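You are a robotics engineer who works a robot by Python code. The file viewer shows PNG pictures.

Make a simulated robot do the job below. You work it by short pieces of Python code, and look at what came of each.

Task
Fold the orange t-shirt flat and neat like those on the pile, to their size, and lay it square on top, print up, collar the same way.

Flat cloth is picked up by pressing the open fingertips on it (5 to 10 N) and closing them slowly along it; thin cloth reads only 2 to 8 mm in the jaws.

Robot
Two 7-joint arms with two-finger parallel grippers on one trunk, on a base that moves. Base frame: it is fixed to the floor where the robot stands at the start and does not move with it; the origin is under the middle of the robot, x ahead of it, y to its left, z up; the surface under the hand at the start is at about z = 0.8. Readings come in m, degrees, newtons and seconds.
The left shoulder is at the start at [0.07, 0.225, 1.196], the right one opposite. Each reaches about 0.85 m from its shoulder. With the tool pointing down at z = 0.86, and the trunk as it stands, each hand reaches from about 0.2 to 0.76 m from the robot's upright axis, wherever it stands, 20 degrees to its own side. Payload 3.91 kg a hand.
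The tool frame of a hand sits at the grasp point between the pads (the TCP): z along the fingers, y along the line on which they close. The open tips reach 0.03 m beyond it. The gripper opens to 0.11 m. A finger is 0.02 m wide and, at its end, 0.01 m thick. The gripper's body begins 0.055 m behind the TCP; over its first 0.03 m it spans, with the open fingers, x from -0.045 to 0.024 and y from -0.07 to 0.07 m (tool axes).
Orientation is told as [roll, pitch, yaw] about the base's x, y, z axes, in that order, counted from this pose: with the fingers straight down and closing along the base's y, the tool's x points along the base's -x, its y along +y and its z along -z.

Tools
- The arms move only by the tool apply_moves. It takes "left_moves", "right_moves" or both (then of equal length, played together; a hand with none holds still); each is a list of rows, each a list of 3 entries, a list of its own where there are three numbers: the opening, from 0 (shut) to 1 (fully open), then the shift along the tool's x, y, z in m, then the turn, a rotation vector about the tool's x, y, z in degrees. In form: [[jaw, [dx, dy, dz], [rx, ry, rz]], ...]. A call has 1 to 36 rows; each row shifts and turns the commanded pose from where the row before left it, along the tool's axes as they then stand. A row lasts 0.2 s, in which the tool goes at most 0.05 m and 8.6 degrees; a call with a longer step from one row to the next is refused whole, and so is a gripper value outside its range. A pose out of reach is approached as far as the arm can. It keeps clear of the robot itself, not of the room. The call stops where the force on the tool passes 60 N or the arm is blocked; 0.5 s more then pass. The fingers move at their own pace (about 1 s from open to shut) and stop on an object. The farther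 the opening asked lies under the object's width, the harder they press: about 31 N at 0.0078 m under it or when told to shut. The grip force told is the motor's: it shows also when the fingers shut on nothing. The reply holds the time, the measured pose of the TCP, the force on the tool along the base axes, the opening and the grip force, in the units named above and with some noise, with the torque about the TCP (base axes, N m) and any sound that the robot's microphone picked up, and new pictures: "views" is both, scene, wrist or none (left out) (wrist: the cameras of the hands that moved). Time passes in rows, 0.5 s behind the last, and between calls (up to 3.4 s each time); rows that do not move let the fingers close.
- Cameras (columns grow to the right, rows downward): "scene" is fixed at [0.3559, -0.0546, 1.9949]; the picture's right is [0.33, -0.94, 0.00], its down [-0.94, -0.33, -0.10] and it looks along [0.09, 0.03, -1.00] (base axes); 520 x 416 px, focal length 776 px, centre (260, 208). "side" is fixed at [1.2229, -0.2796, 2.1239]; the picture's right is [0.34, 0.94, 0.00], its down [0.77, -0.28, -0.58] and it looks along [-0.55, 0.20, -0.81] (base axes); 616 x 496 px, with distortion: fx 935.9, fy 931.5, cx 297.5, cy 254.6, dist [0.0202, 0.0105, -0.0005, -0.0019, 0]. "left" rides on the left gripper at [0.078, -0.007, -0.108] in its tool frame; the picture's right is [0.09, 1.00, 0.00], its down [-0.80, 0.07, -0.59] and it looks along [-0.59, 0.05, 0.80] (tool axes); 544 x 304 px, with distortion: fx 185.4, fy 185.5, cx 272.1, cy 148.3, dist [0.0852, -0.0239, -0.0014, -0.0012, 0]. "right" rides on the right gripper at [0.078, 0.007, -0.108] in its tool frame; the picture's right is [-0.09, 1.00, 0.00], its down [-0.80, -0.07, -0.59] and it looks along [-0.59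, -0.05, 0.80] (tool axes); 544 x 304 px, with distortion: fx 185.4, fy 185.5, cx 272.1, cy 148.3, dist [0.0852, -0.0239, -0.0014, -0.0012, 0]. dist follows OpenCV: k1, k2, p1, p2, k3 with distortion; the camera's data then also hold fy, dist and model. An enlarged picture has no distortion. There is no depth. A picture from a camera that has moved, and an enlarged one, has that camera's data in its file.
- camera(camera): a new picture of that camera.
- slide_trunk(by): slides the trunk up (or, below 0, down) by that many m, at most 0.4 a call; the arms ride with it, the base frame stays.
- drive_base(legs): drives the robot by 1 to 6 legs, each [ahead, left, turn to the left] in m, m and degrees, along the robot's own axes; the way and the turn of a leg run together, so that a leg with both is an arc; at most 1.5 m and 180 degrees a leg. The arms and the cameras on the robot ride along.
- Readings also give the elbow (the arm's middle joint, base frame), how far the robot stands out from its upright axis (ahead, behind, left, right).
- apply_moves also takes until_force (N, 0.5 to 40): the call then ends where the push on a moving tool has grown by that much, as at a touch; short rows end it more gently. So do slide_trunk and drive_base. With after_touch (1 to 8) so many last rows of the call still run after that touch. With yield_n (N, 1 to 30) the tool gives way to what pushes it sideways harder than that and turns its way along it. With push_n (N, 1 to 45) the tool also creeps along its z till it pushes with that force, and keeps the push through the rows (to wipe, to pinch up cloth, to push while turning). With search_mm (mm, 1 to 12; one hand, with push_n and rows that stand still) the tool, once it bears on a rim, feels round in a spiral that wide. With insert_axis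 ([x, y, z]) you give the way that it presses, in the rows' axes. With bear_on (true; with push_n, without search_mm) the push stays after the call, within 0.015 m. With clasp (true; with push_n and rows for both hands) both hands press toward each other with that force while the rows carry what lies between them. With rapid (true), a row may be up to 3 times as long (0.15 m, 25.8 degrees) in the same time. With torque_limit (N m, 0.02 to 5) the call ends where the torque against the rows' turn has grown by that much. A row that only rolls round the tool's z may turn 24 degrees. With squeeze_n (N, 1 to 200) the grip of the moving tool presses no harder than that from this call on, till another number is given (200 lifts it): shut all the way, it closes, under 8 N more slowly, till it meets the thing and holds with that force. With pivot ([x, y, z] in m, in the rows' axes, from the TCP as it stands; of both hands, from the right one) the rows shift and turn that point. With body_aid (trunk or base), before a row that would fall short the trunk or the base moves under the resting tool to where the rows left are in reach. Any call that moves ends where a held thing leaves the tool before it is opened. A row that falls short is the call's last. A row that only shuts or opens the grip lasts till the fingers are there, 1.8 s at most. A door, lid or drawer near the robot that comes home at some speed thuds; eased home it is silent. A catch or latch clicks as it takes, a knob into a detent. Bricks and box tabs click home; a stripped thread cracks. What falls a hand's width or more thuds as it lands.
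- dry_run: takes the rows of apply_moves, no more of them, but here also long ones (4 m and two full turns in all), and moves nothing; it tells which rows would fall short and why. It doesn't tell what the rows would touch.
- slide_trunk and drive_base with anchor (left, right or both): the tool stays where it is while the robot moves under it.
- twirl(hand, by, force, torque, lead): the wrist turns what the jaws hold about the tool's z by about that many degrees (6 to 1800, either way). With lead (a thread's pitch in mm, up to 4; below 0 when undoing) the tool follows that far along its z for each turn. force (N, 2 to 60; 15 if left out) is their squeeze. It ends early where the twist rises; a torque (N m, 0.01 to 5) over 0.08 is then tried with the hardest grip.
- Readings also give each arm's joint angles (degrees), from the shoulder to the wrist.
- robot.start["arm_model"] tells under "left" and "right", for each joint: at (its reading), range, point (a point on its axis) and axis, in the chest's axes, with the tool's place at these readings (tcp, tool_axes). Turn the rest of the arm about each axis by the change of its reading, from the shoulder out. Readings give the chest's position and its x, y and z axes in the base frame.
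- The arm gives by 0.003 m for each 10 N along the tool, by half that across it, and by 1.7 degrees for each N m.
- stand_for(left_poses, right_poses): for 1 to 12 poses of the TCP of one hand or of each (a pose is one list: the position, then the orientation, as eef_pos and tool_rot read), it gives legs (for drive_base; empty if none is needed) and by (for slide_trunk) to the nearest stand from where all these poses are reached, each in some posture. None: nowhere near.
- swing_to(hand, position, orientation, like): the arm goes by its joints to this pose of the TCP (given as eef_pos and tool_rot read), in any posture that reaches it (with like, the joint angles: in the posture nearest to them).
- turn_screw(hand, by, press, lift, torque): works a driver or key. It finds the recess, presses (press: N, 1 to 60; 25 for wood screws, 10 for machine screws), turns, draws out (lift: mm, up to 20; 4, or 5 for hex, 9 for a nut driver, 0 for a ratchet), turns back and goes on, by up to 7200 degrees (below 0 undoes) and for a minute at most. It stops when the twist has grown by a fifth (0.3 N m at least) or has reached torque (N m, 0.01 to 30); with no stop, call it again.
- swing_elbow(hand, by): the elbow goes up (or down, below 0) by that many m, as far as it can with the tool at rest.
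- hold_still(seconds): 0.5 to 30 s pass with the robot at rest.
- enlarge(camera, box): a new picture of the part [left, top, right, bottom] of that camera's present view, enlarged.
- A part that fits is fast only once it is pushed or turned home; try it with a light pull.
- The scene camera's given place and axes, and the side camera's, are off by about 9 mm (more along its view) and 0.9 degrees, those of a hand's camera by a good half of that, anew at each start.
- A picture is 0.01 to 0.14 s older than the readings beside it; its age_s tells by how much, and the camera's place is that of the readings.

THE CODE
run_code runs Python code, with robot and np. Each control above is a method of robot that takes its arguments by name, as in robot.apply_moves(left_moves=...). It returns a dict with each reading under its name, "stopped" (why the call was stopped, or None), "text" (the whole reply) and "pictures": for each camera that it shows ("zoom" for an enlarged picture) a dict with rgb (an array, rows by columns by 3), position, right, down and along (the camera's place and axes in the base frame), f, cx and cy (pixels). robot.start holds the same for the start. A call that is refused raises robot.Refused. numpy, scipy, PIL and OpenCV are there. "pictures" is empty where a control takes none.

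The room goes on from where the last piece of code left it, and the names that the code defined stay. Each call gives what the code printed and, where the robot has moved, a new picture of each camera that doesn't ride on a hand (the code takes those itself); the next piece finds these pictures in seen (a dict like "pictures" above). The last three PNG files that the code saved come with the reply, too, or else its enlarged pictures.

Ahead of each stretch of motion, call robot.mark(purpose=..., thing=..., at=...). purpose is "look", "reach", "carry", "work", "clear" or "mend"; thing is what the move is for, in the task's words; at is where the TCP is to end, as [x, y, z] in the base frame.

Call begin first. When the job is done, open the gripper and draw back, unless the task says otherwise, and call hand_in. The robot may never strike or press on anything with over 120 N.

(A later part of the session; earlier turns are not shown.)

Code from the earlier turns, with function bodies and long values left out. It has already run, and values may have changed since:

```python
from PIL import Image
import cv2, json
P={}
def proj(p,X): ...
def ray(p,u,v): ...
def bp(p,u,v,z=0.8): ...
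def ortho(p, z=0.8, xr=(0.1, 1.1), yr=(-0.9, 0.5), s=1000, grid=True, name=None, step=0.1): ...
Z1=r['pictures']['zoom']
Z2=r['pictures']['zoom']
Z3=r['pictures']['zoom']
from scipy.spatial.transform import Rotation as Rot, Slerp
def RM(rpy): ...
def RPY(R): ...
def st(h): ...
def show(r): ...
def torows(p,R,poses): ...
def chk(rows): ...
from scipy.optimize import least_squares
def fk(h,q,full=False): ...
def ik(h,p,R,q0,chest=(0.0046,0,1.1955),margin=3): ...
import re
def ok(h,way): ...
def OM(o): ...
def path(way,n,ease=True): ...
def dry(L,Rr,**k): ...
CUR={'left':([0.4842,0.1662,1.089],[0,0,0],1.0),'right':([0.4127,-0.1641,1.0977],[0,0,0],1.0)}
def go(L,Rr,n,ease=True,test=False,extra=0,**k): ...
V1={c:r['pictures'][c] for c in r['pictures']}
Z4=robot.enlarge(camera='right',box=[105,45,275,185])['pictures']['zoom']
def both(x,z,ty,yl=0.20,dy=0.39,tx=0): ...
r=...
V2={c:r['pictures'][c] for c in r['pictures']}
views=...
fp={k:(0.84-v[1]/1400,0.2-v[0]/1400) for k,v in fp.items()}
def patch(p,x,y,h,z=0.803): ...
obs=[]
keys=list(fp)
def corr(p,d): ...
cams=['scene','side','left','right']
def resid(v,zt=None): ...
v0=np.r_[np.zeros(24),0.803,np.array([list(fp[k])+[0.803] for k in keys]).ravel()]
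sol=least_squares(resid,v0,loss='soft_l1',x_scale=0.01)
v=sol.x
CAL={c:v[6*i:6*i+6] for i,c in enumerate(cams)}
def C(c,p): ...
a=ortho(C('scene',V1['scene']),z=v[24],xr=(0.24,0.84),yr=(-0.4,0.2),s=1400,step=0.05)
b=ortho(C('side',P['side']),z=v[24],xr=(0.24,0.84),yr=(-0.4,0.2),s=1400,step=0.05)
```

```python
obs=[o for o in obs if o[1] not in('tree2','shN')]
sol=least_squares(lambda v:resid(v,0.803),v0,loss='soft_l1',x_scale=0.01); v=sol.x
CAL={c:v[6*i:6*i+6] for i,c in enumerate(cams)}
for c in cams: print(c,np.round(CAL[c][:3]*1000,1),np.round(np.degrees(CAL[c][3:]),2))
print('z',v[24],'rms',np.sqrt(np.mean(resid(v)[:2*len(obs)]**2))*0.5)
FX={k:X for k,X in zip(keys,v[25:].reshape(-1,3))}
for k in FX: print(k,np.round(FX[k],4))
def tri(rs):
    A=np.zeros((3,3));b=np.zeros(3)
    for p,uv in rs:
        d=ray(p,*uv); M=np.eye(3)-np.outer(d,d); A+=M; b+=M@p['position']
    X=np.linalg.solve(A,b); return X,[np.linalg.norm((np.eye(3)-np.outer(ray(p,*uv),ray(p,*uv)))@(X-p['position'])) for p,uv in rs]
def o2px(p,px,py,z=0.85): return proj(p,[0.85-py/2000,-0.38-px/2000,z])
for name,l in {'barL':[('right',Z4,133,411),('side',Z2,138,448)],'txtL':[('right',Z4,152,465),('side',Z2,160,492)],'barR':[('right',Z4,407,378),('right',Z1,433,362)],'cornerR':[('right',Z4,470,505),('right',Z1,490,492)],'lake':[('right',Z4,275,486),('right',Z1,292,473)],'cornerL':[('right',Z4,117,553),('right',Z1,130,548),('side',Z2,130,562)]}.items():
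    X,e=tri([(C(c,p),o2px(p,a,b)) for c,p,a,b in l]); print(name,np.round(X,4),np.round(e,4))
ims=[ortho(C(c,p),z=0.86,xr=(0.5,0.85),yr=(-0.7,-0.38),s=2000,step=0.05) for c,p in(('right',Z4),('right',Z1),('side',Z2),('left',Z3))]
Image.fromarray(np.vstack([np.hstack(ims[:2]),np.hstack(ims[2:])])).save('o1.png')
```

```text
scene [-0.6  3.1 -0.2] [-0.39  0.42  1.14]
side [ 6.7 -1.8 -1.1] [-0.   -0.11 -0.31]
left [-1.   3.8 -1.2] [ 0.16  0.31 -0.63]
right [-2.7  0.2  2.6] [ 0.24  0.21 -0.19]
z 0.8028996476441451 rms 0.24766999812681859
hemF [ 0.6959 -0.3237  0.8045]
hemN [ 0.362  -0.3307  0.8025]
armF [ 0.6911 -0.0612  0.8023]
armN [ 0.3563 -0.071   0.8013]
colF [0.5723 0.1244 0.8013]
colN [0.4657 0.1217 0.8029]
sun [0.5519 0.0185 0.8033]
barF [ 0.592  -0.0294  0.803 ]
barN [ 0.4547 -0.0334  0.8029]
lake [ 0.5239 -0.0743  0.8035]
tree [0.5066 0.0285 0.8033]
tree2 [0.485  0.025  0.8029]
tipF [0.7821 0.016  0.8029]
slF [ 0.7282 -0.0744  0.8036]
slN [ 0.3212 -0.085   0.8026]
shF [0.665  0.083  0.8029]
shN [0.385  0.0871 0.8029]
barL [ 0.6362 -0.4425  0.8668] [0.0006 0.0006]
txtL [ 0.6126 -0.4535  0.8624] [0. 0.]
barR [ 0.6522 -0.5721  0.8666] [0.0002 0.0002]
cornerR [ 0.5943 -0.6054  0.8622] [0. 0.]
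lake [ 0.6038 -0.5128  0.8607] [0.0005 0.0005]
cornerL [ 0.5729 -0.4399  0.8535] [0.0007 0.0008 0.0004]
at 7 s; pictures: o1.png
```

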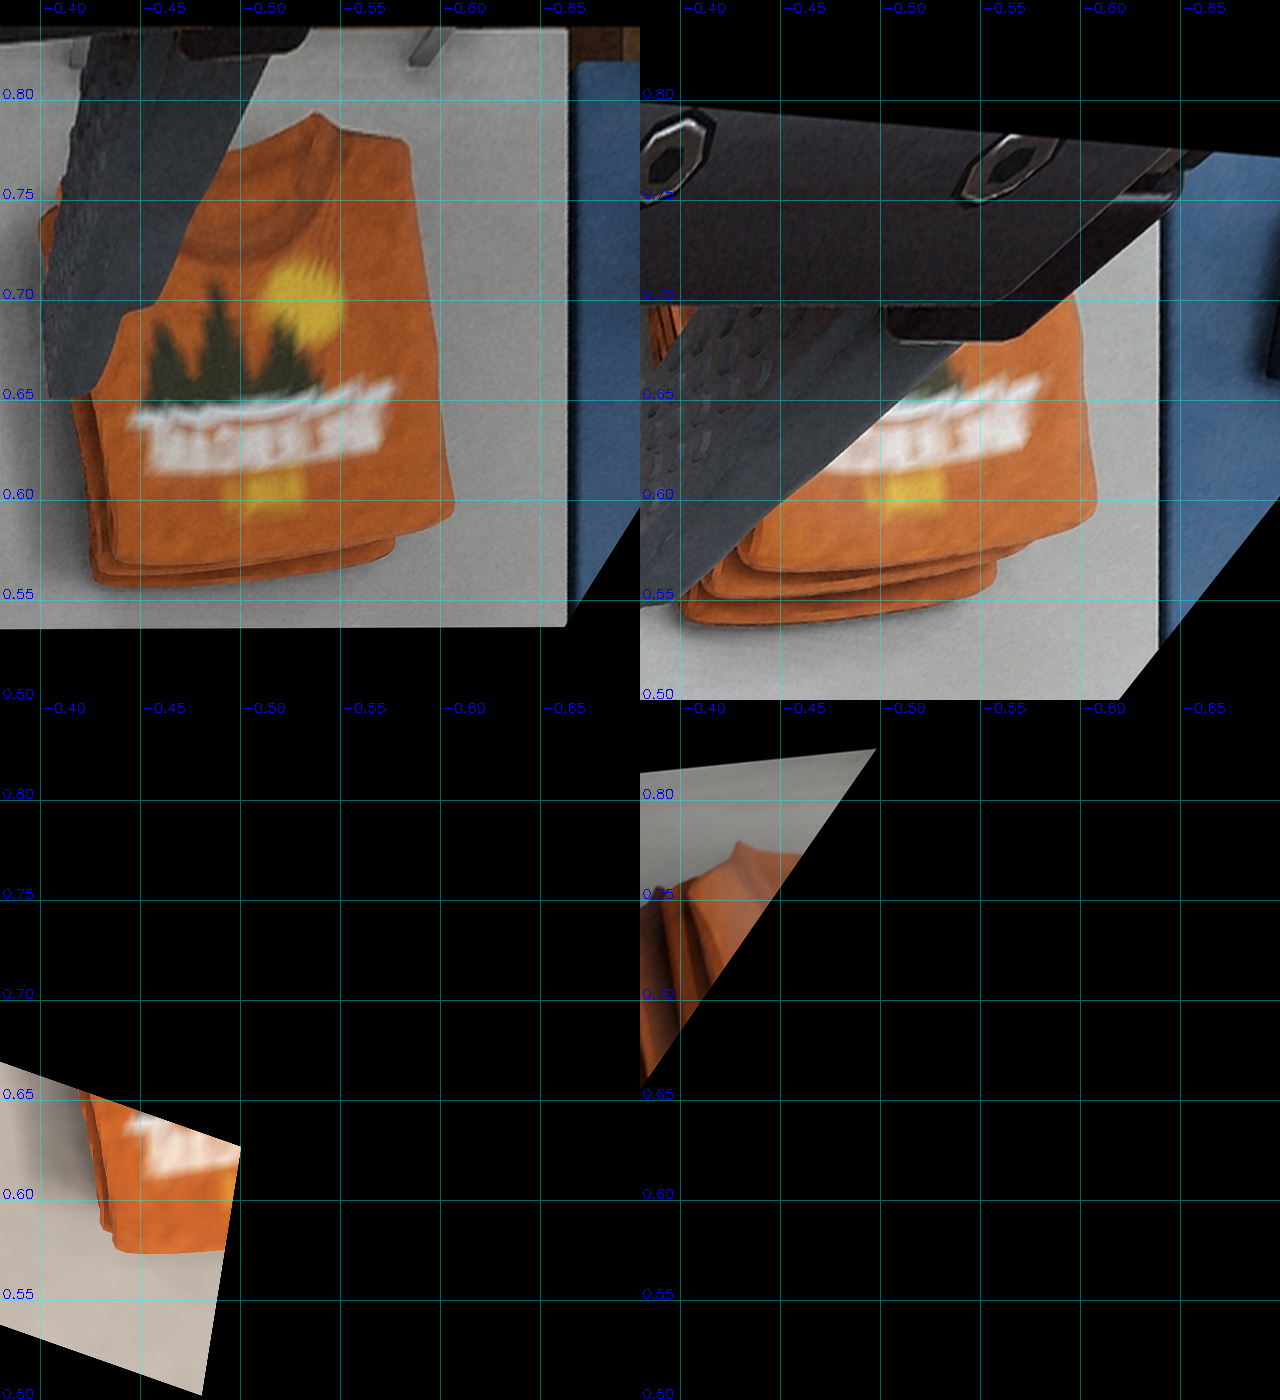

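```python
robot.mark(purpose='reach',thing='orange t-shirt, near fold line at shoulder and hem',at=[0.431,0.078,0.832])
r=go([([0.431,0.078,0.86],[0,0,-89],0.33),([0.431,0.078,0.839],[0,0,-89],0.33)],[([0.439,-0.315,0.86],[0,0,91],0.33),([0.439,-0.315,0.839],[0,0,91],0.33)],5)
Z=[0,0,0]
still=lambda j,n:[[j,Z,Z]]*n
r=robot.apply_moves(left_moves=still(0.33,6),right_moves=still(0.33,6),push_n=7,views='wrist'); show(r); print(r['text'])
def wr(r,name='w.png'):
    Image.fromarray(np.vstack([cv2.resize(r['pictures'][c]['rgb'],None,fx=2.5,fy=2.5,interpolation=cv2.INTER_CUBIC) for c in('left','right') if c in r['pictures']])).save(name)
wr(r)
```

```text
{'left_moves': array([0.015, 0.527]), 'right_moves': array([0.015, 0.493])}
every row is in reach
t 8.0 stopped None
left [0.4311, 0.0781, 0.8389] [-0.2, 0.0, -88.9] F [0.0, -0.9, 1.4] w 0.0361 g 0.1 q [107.5, 17.6, -129.6, 105.1, -53.0, 7.8, 85.3]
right [0.439, -0.3152, 0.8392] [-0.3, 0.0, 90.8] F [-1.0, -0.3, 0.8] w 0.0369 g 0.0 q [103.3, 60.5, -124.8, 105.8, -65.6, -0.3, 42.5]
t 9.6 stopped None
left [0.4309, 0.0782, 0.8322] [-0.1, 0.0, -89.0] F [0.0, -0.6, 4.3] w 0.0361 g 0.0 q [106.5, 17.2, -130.0, 104.3, -52.6, 7.2, 84.9]
right [0.4389, -0.3149, 0.8328] [-0.3, 0.1, 90.8] F [-1.4, -1.4, 4.9] w 0.0369 g 0.1 q [102.3, 60.0, -125.0, 105.1, -64.7, -0.6, 42.4]
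time_s: 9.6
left_eef_pos: [0.4309, 0.0782, 0.8322]
left_tool_rot: [-0.1, 0.0, -89.0]
left_ft_force: [0.0, -0.6, 4.3]
left_mean force: [0.46, -1.05, 1.54]
left_ft_torque: [0.01, 0.09, -0.09]
left_width: 0.0361
left_grasp_force: 0.0
left_joint angles: [106.5, 17.2, -130.0, 104.3, -52.6, 7.2, 84.9]
left_elbow: [0.353, 0.299, 1.267]
right_eef_pos: [0.4389, -0.3149, 0.8328]
right_tool_rot: [-0.3, 0.1, 90.8]
right_ft_force: [-1.4, -1.4, 4.9]
right_mean force: [-0.67, -1.01, 2.55]
right_ft_torque: [0.28, -0.06, 0.13]
right_width: 0.0369
right_grasp_force: 0.1
right_joint angles: [102.3, 60.0, -125.0, 105.1, -64.7, -0.6, 42.4]
right_elbow: [0.233, -0.477, 1.22]
left joints allow a turn about the tool's z of: [260.0, -100.0]
right joints allow a turn about the tool's z of: [130.0, -220.0]
trunk travel left (down, up): [-0.691, 0.249]
robot x, y, heading: [0.0005, -0.0019, 0.1]
stands out: [0.5, 0.26, 0.37, 0.56]
chest position: [0.004, -0.0011, 1.1965]
chest axes: [[1.0, 0.0, -0.0033], [0.0, 1.0, 0.0009], [0.0033, -0.0009, 1.0]]
at 10 s; pictures: scene, side, w.png
```

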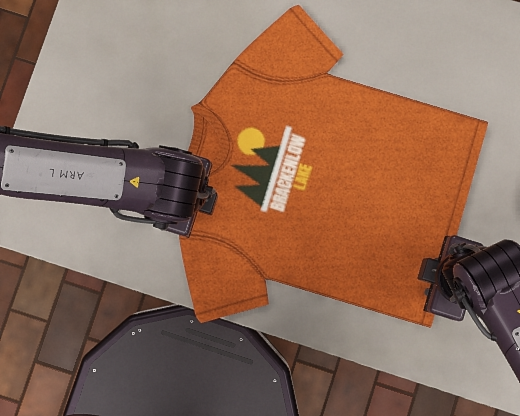

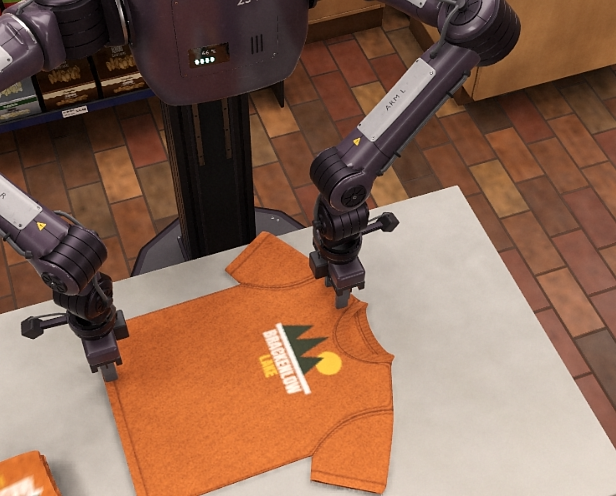

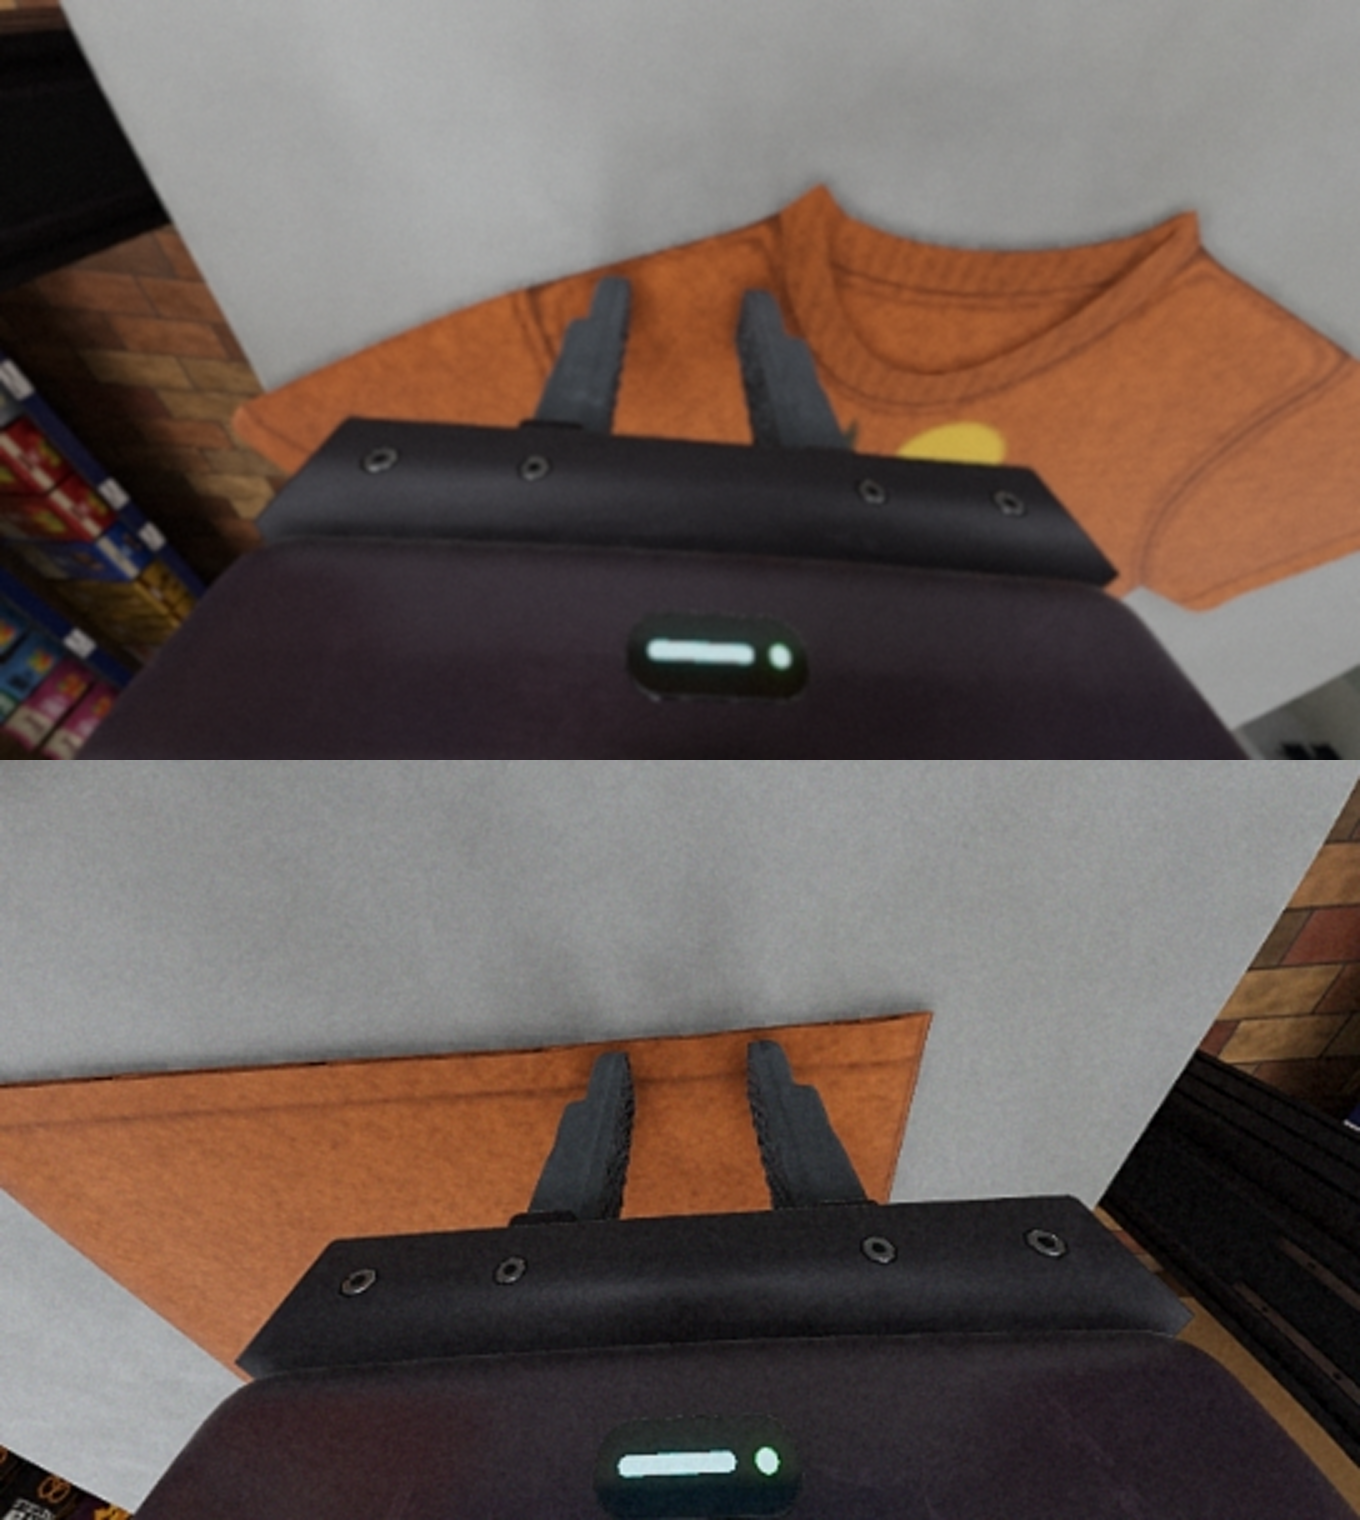

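```python
robot.mark(purpose='work',thing='pinch the orange t-shirt on its near fold line',at=[0.431,0.078,0.832])
rows=still(0.33,4)+[[j,Z,Z] for j in(0.285,0.24,0.195,0.15,0.105,0.06,0.0,0.0)]
r=robot.apply_moves(left_moves=rows,right_moves=rows,push_n=8,views='wrist'); show(r)
def zz(name='z0.png',box=[200,70,350,180],cs=('left','right')):
    Image.fromarray(np.vstack([cv2.resize(robot.enlarge(camera=c,box=box)['pictures']['zoom']['rgb'],None,fx=2,fy=2,interpolation=cv2.INTER_CUBIC) for c in cs])).save(name)
wr(r); zz()
```

```text
t 17.9 stopped None
left [0.4308, 0.0775, 0.832] [0.4, -0.1, -88.7] F [1.3, 0.8, 7.6] w 0.0068 g 4.3 q [106.2, 17.4, -129.7, 104.4, -52.7, 6.5, 85.2]
right [0.439, -0.3144, 0.8325] [-0.3, 0.2, 90.9] F [-0.5, -1.4, 8.6] w 0.0039 g 28.3 q [101.8, 59.9, -124.5, 104.9, -64.9, -0.8, 42.2]
at 18 s; pictures: scene, side, w.png, z0.png
```

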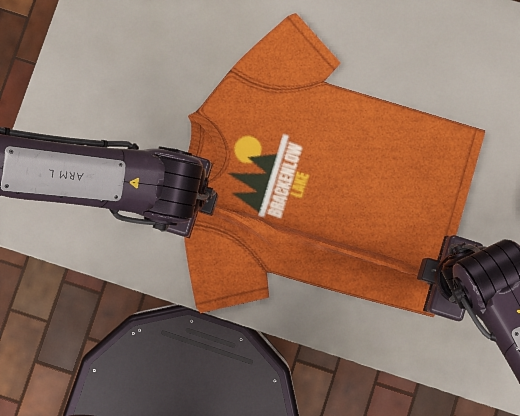

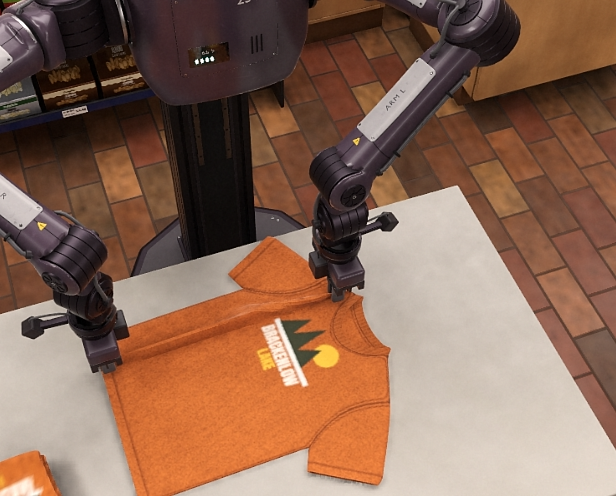

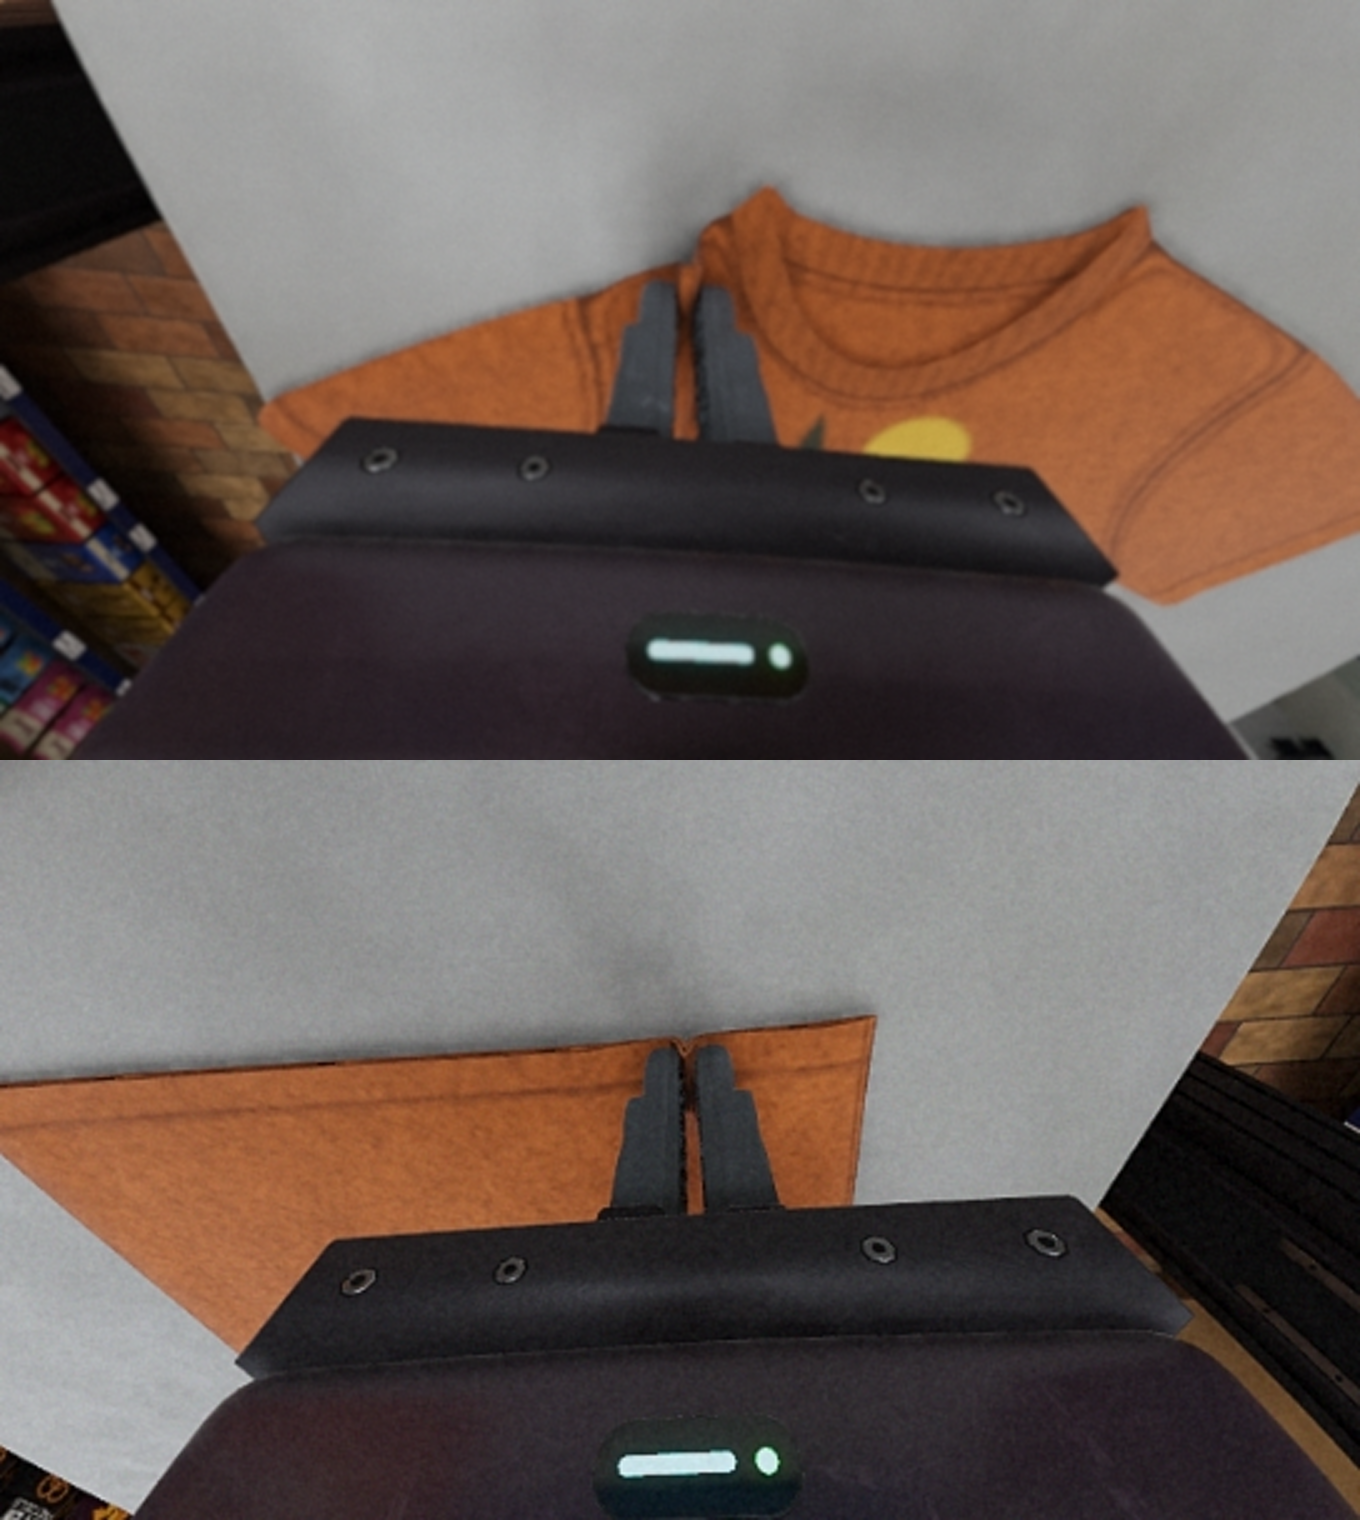

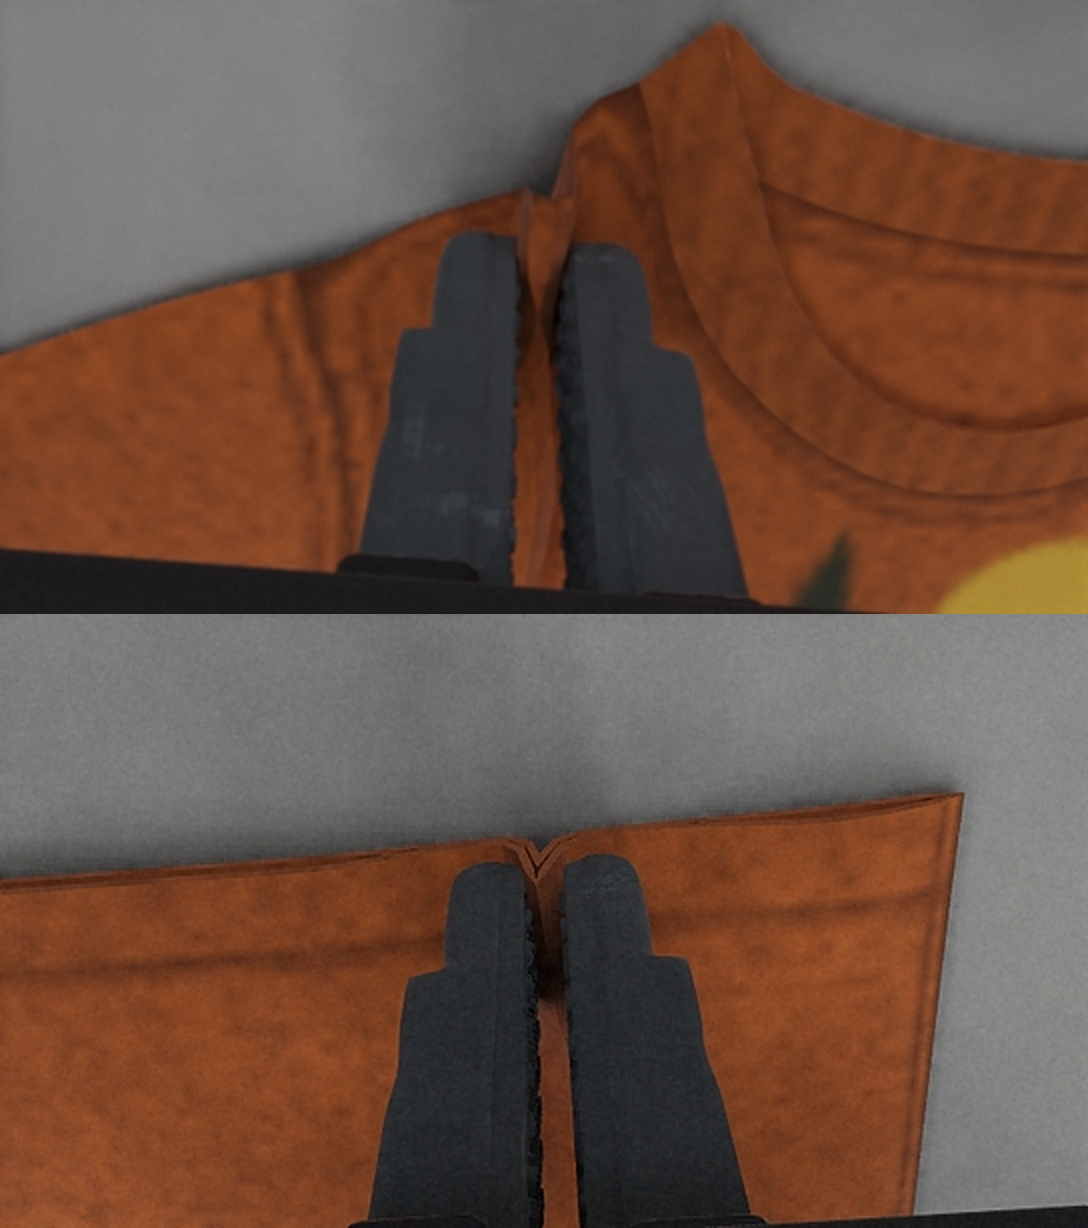

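```python
r=robot.apply_moves(left_moves=still(0,2),right_moves=still(0,2)); show(r)
CUR['left']=(CUR['left'][0],CUR['left'][1],0);CUR['right']=(CUR['right'][0],CUR['right'][1],0)
```

```text
t 18.4 stopped None
left [0.4309, 0.0775, 0.832] [0.4, -0.1, -88.7] F [1.1, 1.0, 7.7] w 0.0068 g 3.8 q [106.2, 17.4, -129.7, 104.4, -52.8, 6.5, 85.2]
right [0.439, -0.3144, 0.8326] [-0.3, 0.1, 90.9] F [-0.5, -1.1, 7.2] w 0.0039 g 28.3 q [101.8, 59.9, -124.5, 105.0, -64.9, -0.8, 42.2]
at 18 s; pictures: scene, side
```

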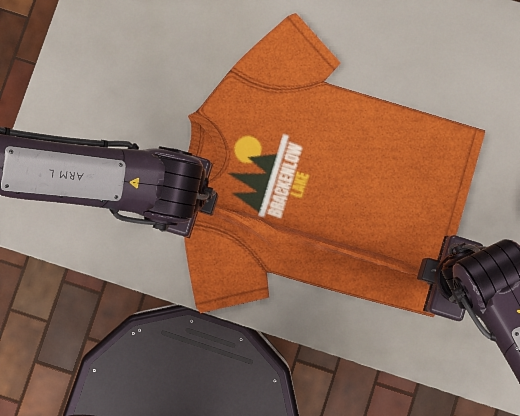

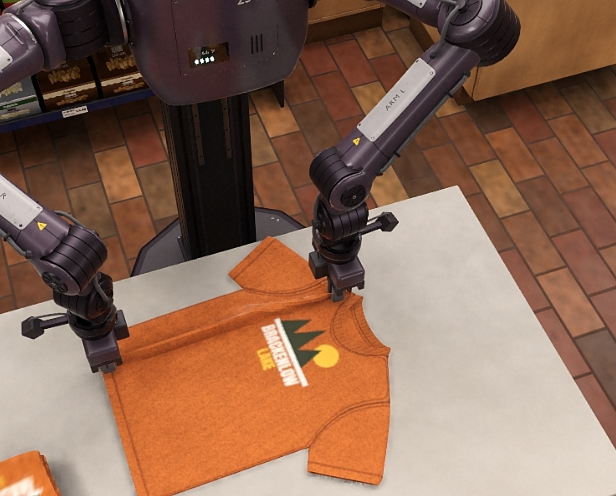

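```python
r=robot.apply_moves(left_moves=still(0,4),squeeze_n=30); show(r); print(r['text'])
```

```text
t 19.3 stopped None
left [0.4309, 0.0775, 0.832] [0.4, -0.1, -88.7] F [1.0, 1.0, 7.7] w 0.0068 g 4.2 q [106.2, 17.4, -129.7, 104.5, -52.7, 6.5, 85.2]
right [0.439, -0.3144, 0.8326] [-0.3, 0.1, 90.9] F [-0.8, -1.4, 7.2] w 0.0039 g 28.0 q [101.8, 59.9, -124.5, 105.0, -64.9, -0.8, 42.2]
time_s: 19.3
left_eef_pos: [0.4309, 0.0775, 0.832]
left_tool_rot: [0.4, -0.1, -88.7]
left_ft_force: [1.0, 1.0, 7.7]
left_mean force: [0.99, 1.0, 7.65]
left_ft_torque: [-0.25, 0.13, -0.32]
left_width: 0.0068
left_grasp_force: 4.2
left_joint angles: [106.2, 17.4, -129.7, 104.5, -52.7, 6.5, 85.2]
left_elbow: [0.3529, 0.3, 1.266]
right_eef_pos: [0.439, -0.3144, 0.8326]
right_tool_rot: [-0.3, 0.1, 90.9]
right_ft_force: [-0.8, -1.4, 7.2]
right_mean force: [-0.5, -1.22, 7.27]
right_ft_torque: [0.14, -0.02, -0.1]
right_width: 0.0039
right_grasp_force: 28.0
right_joint angles: [101.8, 59.9, -124.5, 105.0, -64.9, -0.8, 42.2]
right_elbow: [0.233, -0.476, 1.219]
left joints allow a turn about the tool's z of: [260.0, -100.0]
trunk travel left (down, up): [-0.691, 0.249]
robot x, y, heading: [0.0005, -0.0019, 0.1]
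stands out: [0.5, 0.26, 0.37, 0.56]
chest position: [0.0034, -0.0011, 1.1964]
chest axes: [[1.0, 0.0, -0.0028], [0.0, 1.0, 0.0009], [0.0028, -0.0009, 1.0]]
at 19 s; pictures: scene, side
```

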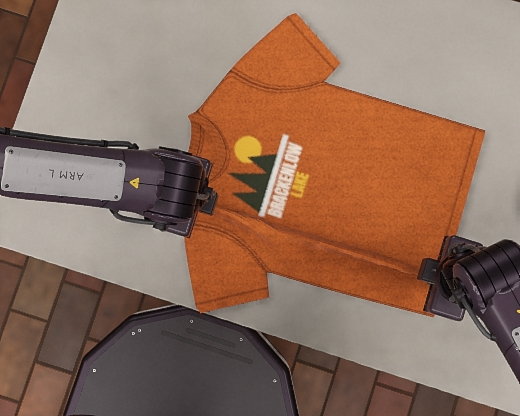

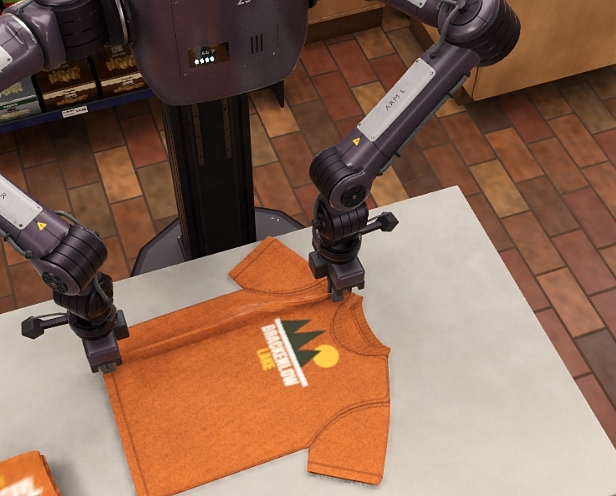

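```python
robot.mark(purpose='mend',thing='weak left pinch on the t-shirt shoulder',at=[0.431,0.078,0.832])
r=robot.apply_moves(left_moves=[[0.115,Z,Z],[0,Z,Z],[0,Z,Z]],squeeze_n=200); show(r)
zz(cs=('left',))
```

```text
t 25.8 stopped None
left [0.4312, 0.0775, 0.8327] [0.2, -0.1, -88.7] F [0.3, 0.8, 0.8] w 0.0047 g 5.5 q [106.3, 17.4, -129.5, 104.4, -52.9, 6.7, 85.1]
right [0.439, -0.3144, 0.8326] [-0.3, 0.1, 90.9] F [-0.9, -1.3, 7.8] w 0.0039 g 28.1 q [101.9, 60.0, -124.5, 105.0, -65.0, -0.8, 42.3]
at 26 s; pictures: scene, side, z0.png
```

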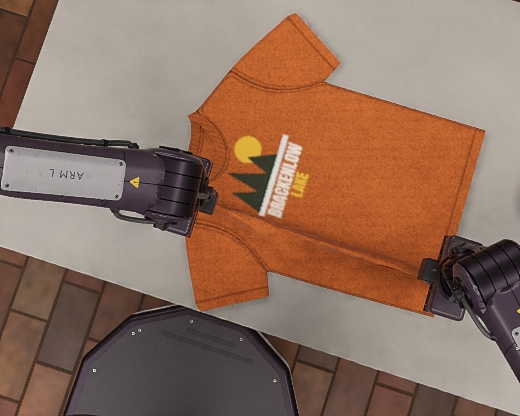

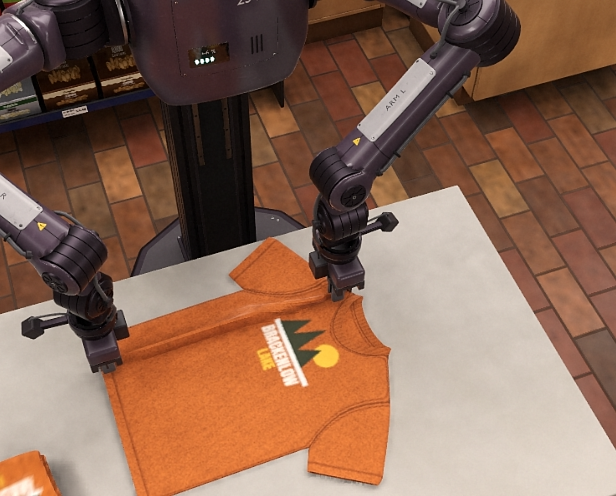

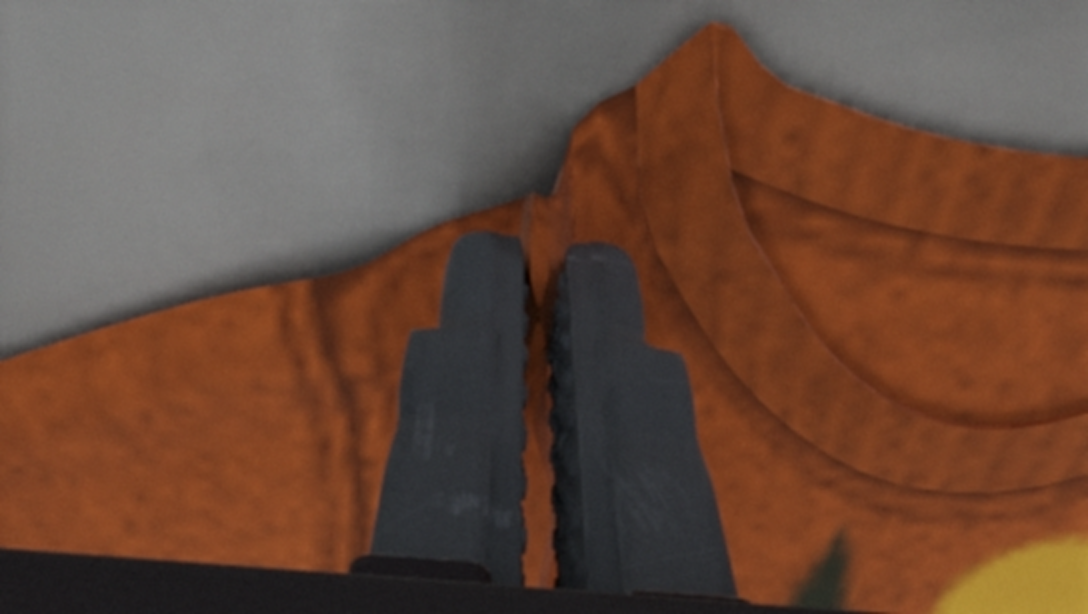

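```python
robot.mark(purpose='work',thing='lift the orange t-shirt to turn it over',at=[0.42,0.078,1.03])
r=go([([0.431,0.078,0.90],[0,0,-89],0),([0.42,0.078,1.03],[-3,-4,-90],0)],[([0.438,-0.3144,0.90],[0,0,91],0),([0.422,-0.3144,1.03],[3,-4,90],0)],12,views='wrist')
wr(r)
```

```text
{'left_moves': array([0.019, 1.063]), 'right_moves': array([0.019, 1.073])}
every row is in reach
t 28.6 stopped None
left [0.4206, 0.0784, 1.0253] [3.8, -2.8, -90.1] F [0.7, -0.2, -0.5] w 0.0044 g 5.3 q [130.0, 28.4, -116.4, 117.4, -65.2, 24.3, 87.7]
right [0.4232, -0.315, 1.0273] [-3.7, -3.1, 90.3] F [0.6, 0.1, -1.6] w 0.0039 g 28.1 q [138.7, 67.0, -128.1, 117.0, -84.1, 18.2, 45.5]
at 29 s; pictures: scene, side, w.png
```

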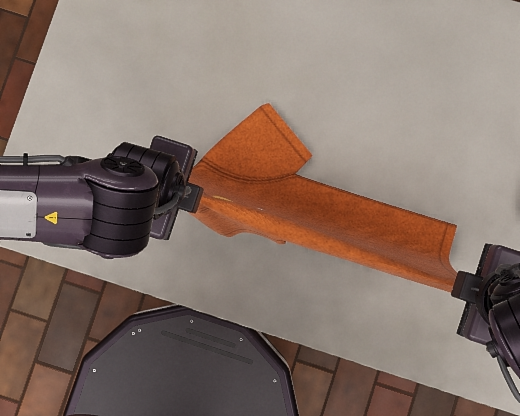

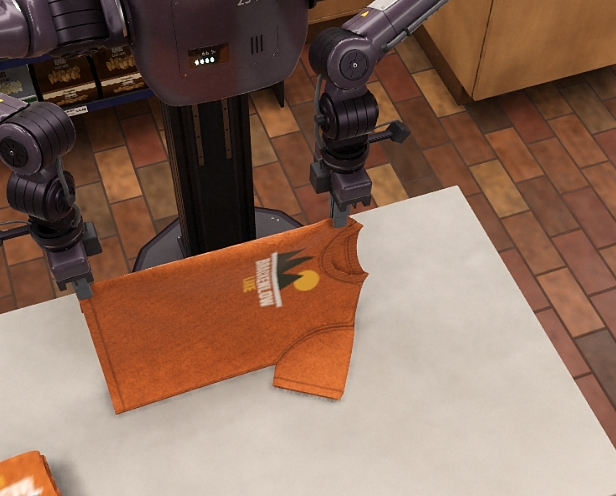

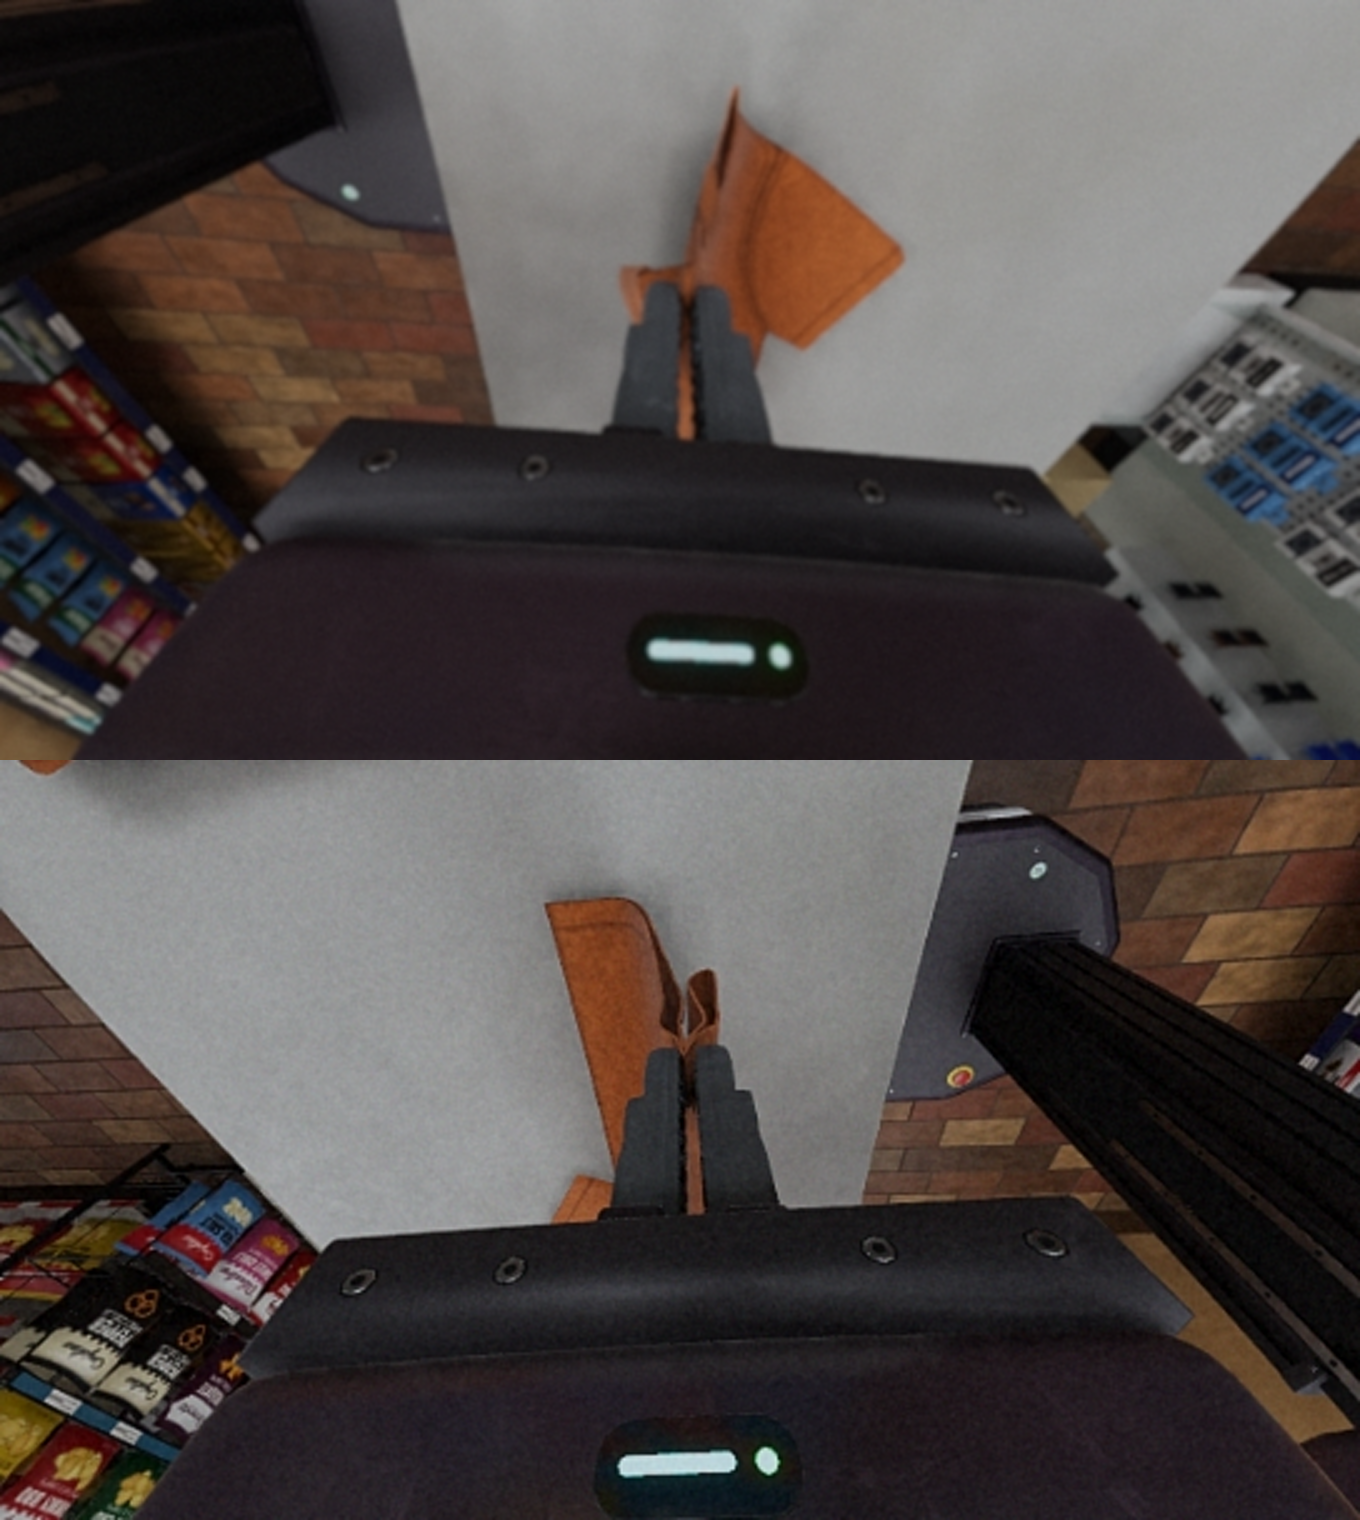

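```python
def short(t): return re.sub(r'; (another posture|with body_aid|the trunk|no other)[^)]*','',t).replace(' (1 is at the shoulder)','').replace('\n',' | ')
def tb(w,th,by=0,bx=0):
    # world pose -> pose seen from a base turned by th and shifted by bx,by
    Rz=Rot.from_euler('z',-th,degrees=True).as_matrix()
    return (Rz@(np.array(w[0])-[bx,by,0]),Rz@OM(w[1]),0)
def dry2(L,Rr,th=0,by=0,bx=0,preL=(),preR=()):
    a={}
    a['left_moves']=torows(*st('left'),[(np.array(w[0]),OM(w[1]),0) for w in preL]+[tb(w,th,by,bx) for w in L])
    a['right_moves']=torows(*st('right'),[(np.array(w[0]),OM(w[1]),0) for w in preR]+[tb(w,th,by,bx) for w in Rr])
    return short(robot.dry_run(**a)['text'])
preL=[([0.5,0.2,0.95],[0,0,-135])]; preR=[([0.42,-0.25,0.95],[0,0,45])]
for th,by in((0,0),(-15,0),(-25,0),(-25,0.08),(-35,0.15)):
  for tn,tf in((0,0),(-15,0),(-25,-10)):
    ys=[(-0.17,0.9),(-0.17,0.832),(-0.1,0.95),(0.03,1.0),(0.16,0.95),(0.23,0.85)]
    L=[([0.645,y,z],[0,tf,-180]) for y,z in ys]; Rr=[([0.51,y,z],[0,tn,0]) for y,z in ys]
    print(th,by,tn,tf,dry2(L,Rr,th,by,0,preL,preR))
```

```text
0 0 0 0 left hand would fall short: row 2, 3, 4, 5 (row 2: the arm would meet the robot's body; short by 0.124 m and 14.0 degrees) | right hand would fall short: row 4, 6, 7 (row 4: the arm would meet the other arm; short by 0.109 m and 0.0 degrees; no clear posture reaches the last pose from here; it does with the base 0.0 m ahead and 0.2 to the left)
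0 0 -15 0 left hand would fall short: row 2, 3, 4, 5 (row 2: the arm would meet the robot's body; short by 0.124 m and 14.0 degrees) | right hand would fall short: row 5, 6, 7 (row 5: the arm would meet the other arm; short by 0.128 m and 0.0 degrees; no clear posture reaches the last pose from here; it does with the base 0.141 m ahead and 0.141 to the left)
0 0 -25 -10 left hand would fall short: row 2, 3, 4, 5 (row 2: the arm would meet the robot's body; short by 0.103 m and 12.0 degrees) | right hand would fall short: row 5, 6, 7 (row 5: the arm would meet the other arm; short by 0.133 m and 0.0 degrees; no clear posture reaches the last pose from here; it does with the base 0.071 m ahead and 0.071 to the left and the trunk moved by 0.15)
-15 0 0 0 left hand would fall short: row 2, 3, 4 (row 2: joint 3 at its end; short by 0.03 m and 3.0 degrees) | right hand would fall short: row 2, 3, 5, 6, 7 (row 2: the arm would meet the other arm; short by 0.029 m and 3.0 degrees; no clear posture reaches the last pose from here; it does with the base 0.212 m ahead and 0.212 to the left and the trunk moved by 0.15)
-15 0 -15 0 left hand would fall short: row 2, 3, 4 (row 2: joint 3 at its end; short by 0.03 m and 3.0 degrees) | right hand would fall short: row 4, 6, 7 (row 4: the arm would meet the other arm; short by 0.103 m and 0.0 degrees; no clear posture reaches the last pose from here; it does with the base 0.0 m ahead and 0.2 to the left and the trunk moved by 0.15)
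-15 0 -25 -10 left hand would fall short: row 3 (row 3: the arm would meet the robot's body; short by 0.026 m and 0.0 degrees) | right hand would fall short: row 6, 7 (row 6: the arm would meet the robot's body; short by 0.093 m and 0.0 degrees; no clear posture reaches the last pose from here; it does with the base 0.0 m ahead and 0.2 to the left and the trunk moved by 0.15)
-25 0 0 0 left hand would fall short: row 2, 3 (row 2: the arm would meet the other arm; short by 0.016 m and 2.0 degrees) | right hand would fall short: row 2, 5, 6, 7 (row 2: the arm would meet the other arm; short by 0.012 m and 1.0 degrees; no clear posture reaches the last pose from here; it does with the base 0.0 m ahead and 0.3 to the left and the trunk moved by 0.15)
-25 0 -15 0 right hand would fall short: row 5, 6, 7 (row 5: the arm would meet the robot's body; short by 0.055 m and 0.0 degrees; no clear posture reaches the last pose from here; it does with the base 0.0 m ahead and 0.3 to the left and the trunk moved by 0.15)
-25 0 -25 -10 right hand would fall short: row 5, 6, 7 (row 5: the arm would meet the robot's body; short by 0.023 m and 0.0 degrees; no clear posture reaches the last pose from here; it does with the base 0.0 m ahead and 0.3 to the left)
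-25 0.08 0 0 left hand would fall short: row 2, 3, 4 (row 2: joint 3 at its end; short by 0.038 m and 3.0 degrees) | right hand would fall short: row 2, 3, 5, 6, 7 (row 2: the arm would meet the other arm; short by 0.022 m and 2.0 degrees; no clear posture reaches the last pose from here; it does with the base 0.212 m ahead and 0.212 to the left and the trunk moved by 0.15)
-25 0.08 -15 0 left hand would fall short: row 2, 3, 4 (row 2: joint 3 at its end; short by 0.038 m and 3.0 degrees) | right hand would fall short: row 6, 7 (row 6: the arm would meet the robot's body; short by 0.109 m and 0.0 degrees; no clear posture reaches the last pose from here; it does with the base 0.0 m ahead and 0.2 to the left and the trunk moved by 0.15)
-25 0.08 -25 -10 left hand would fall short: row 2, 3 (row 2: joint 3 at its end; short by 0.008 m and 1.0 degrees) | right hand would fall short: row 6, 7 (row 6: the arm would meet the robot's body; short by 0.081 m and 0.0 degrees; no clear posture reaches the last pose from here; it does with the base 0.0 m ahead and 0.2 to the left)
-35 0.15 0 0 left hand would fall short: row 2, 3, 4 (row 2: joint 3 at its end; short by 0.044 m and 1.0 degrees) | right hand would fall short: row 2, 3, 5, 6, 7 (row 2: the arm would meet the other arm; short by 0.03 m and 1.0 degrees; no clear posture reaches the last pose from here; it does with the base 0.0 m ahead and 0.3 to the left and the trunk moved by 0.15)
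-35 0.15 -15 0 left hand would fall short: row 2, 3, 4 (row 2: joint 3 at its end; short by 0.044 m and 1.0 degrees) | right hand would fall short: row 6, 7 (row 6: the arm would meet the robot's body; short by 0.128 m and 0.0 degrees; no clear posture reaches the last pose from here; it does with the base 0.0 m ahead and 0.2 to the left and the trunk moved by 0.15)
-35 0.15 -25 -10 left hand would fall short: row 2, 3 (row 2: joint 3 at its end; short by 0.019 m and 1.0 degrees) | right hand would fall short: row 6, 7 (row 6: the arm would meet the robot's body; short by 0.078 m and 0.0 degrees; no clear posture reaches the last pose from here; it does with the base 0.0 m ahead and 0.2 to the left)
at 29 s; pictures: scene, side
```

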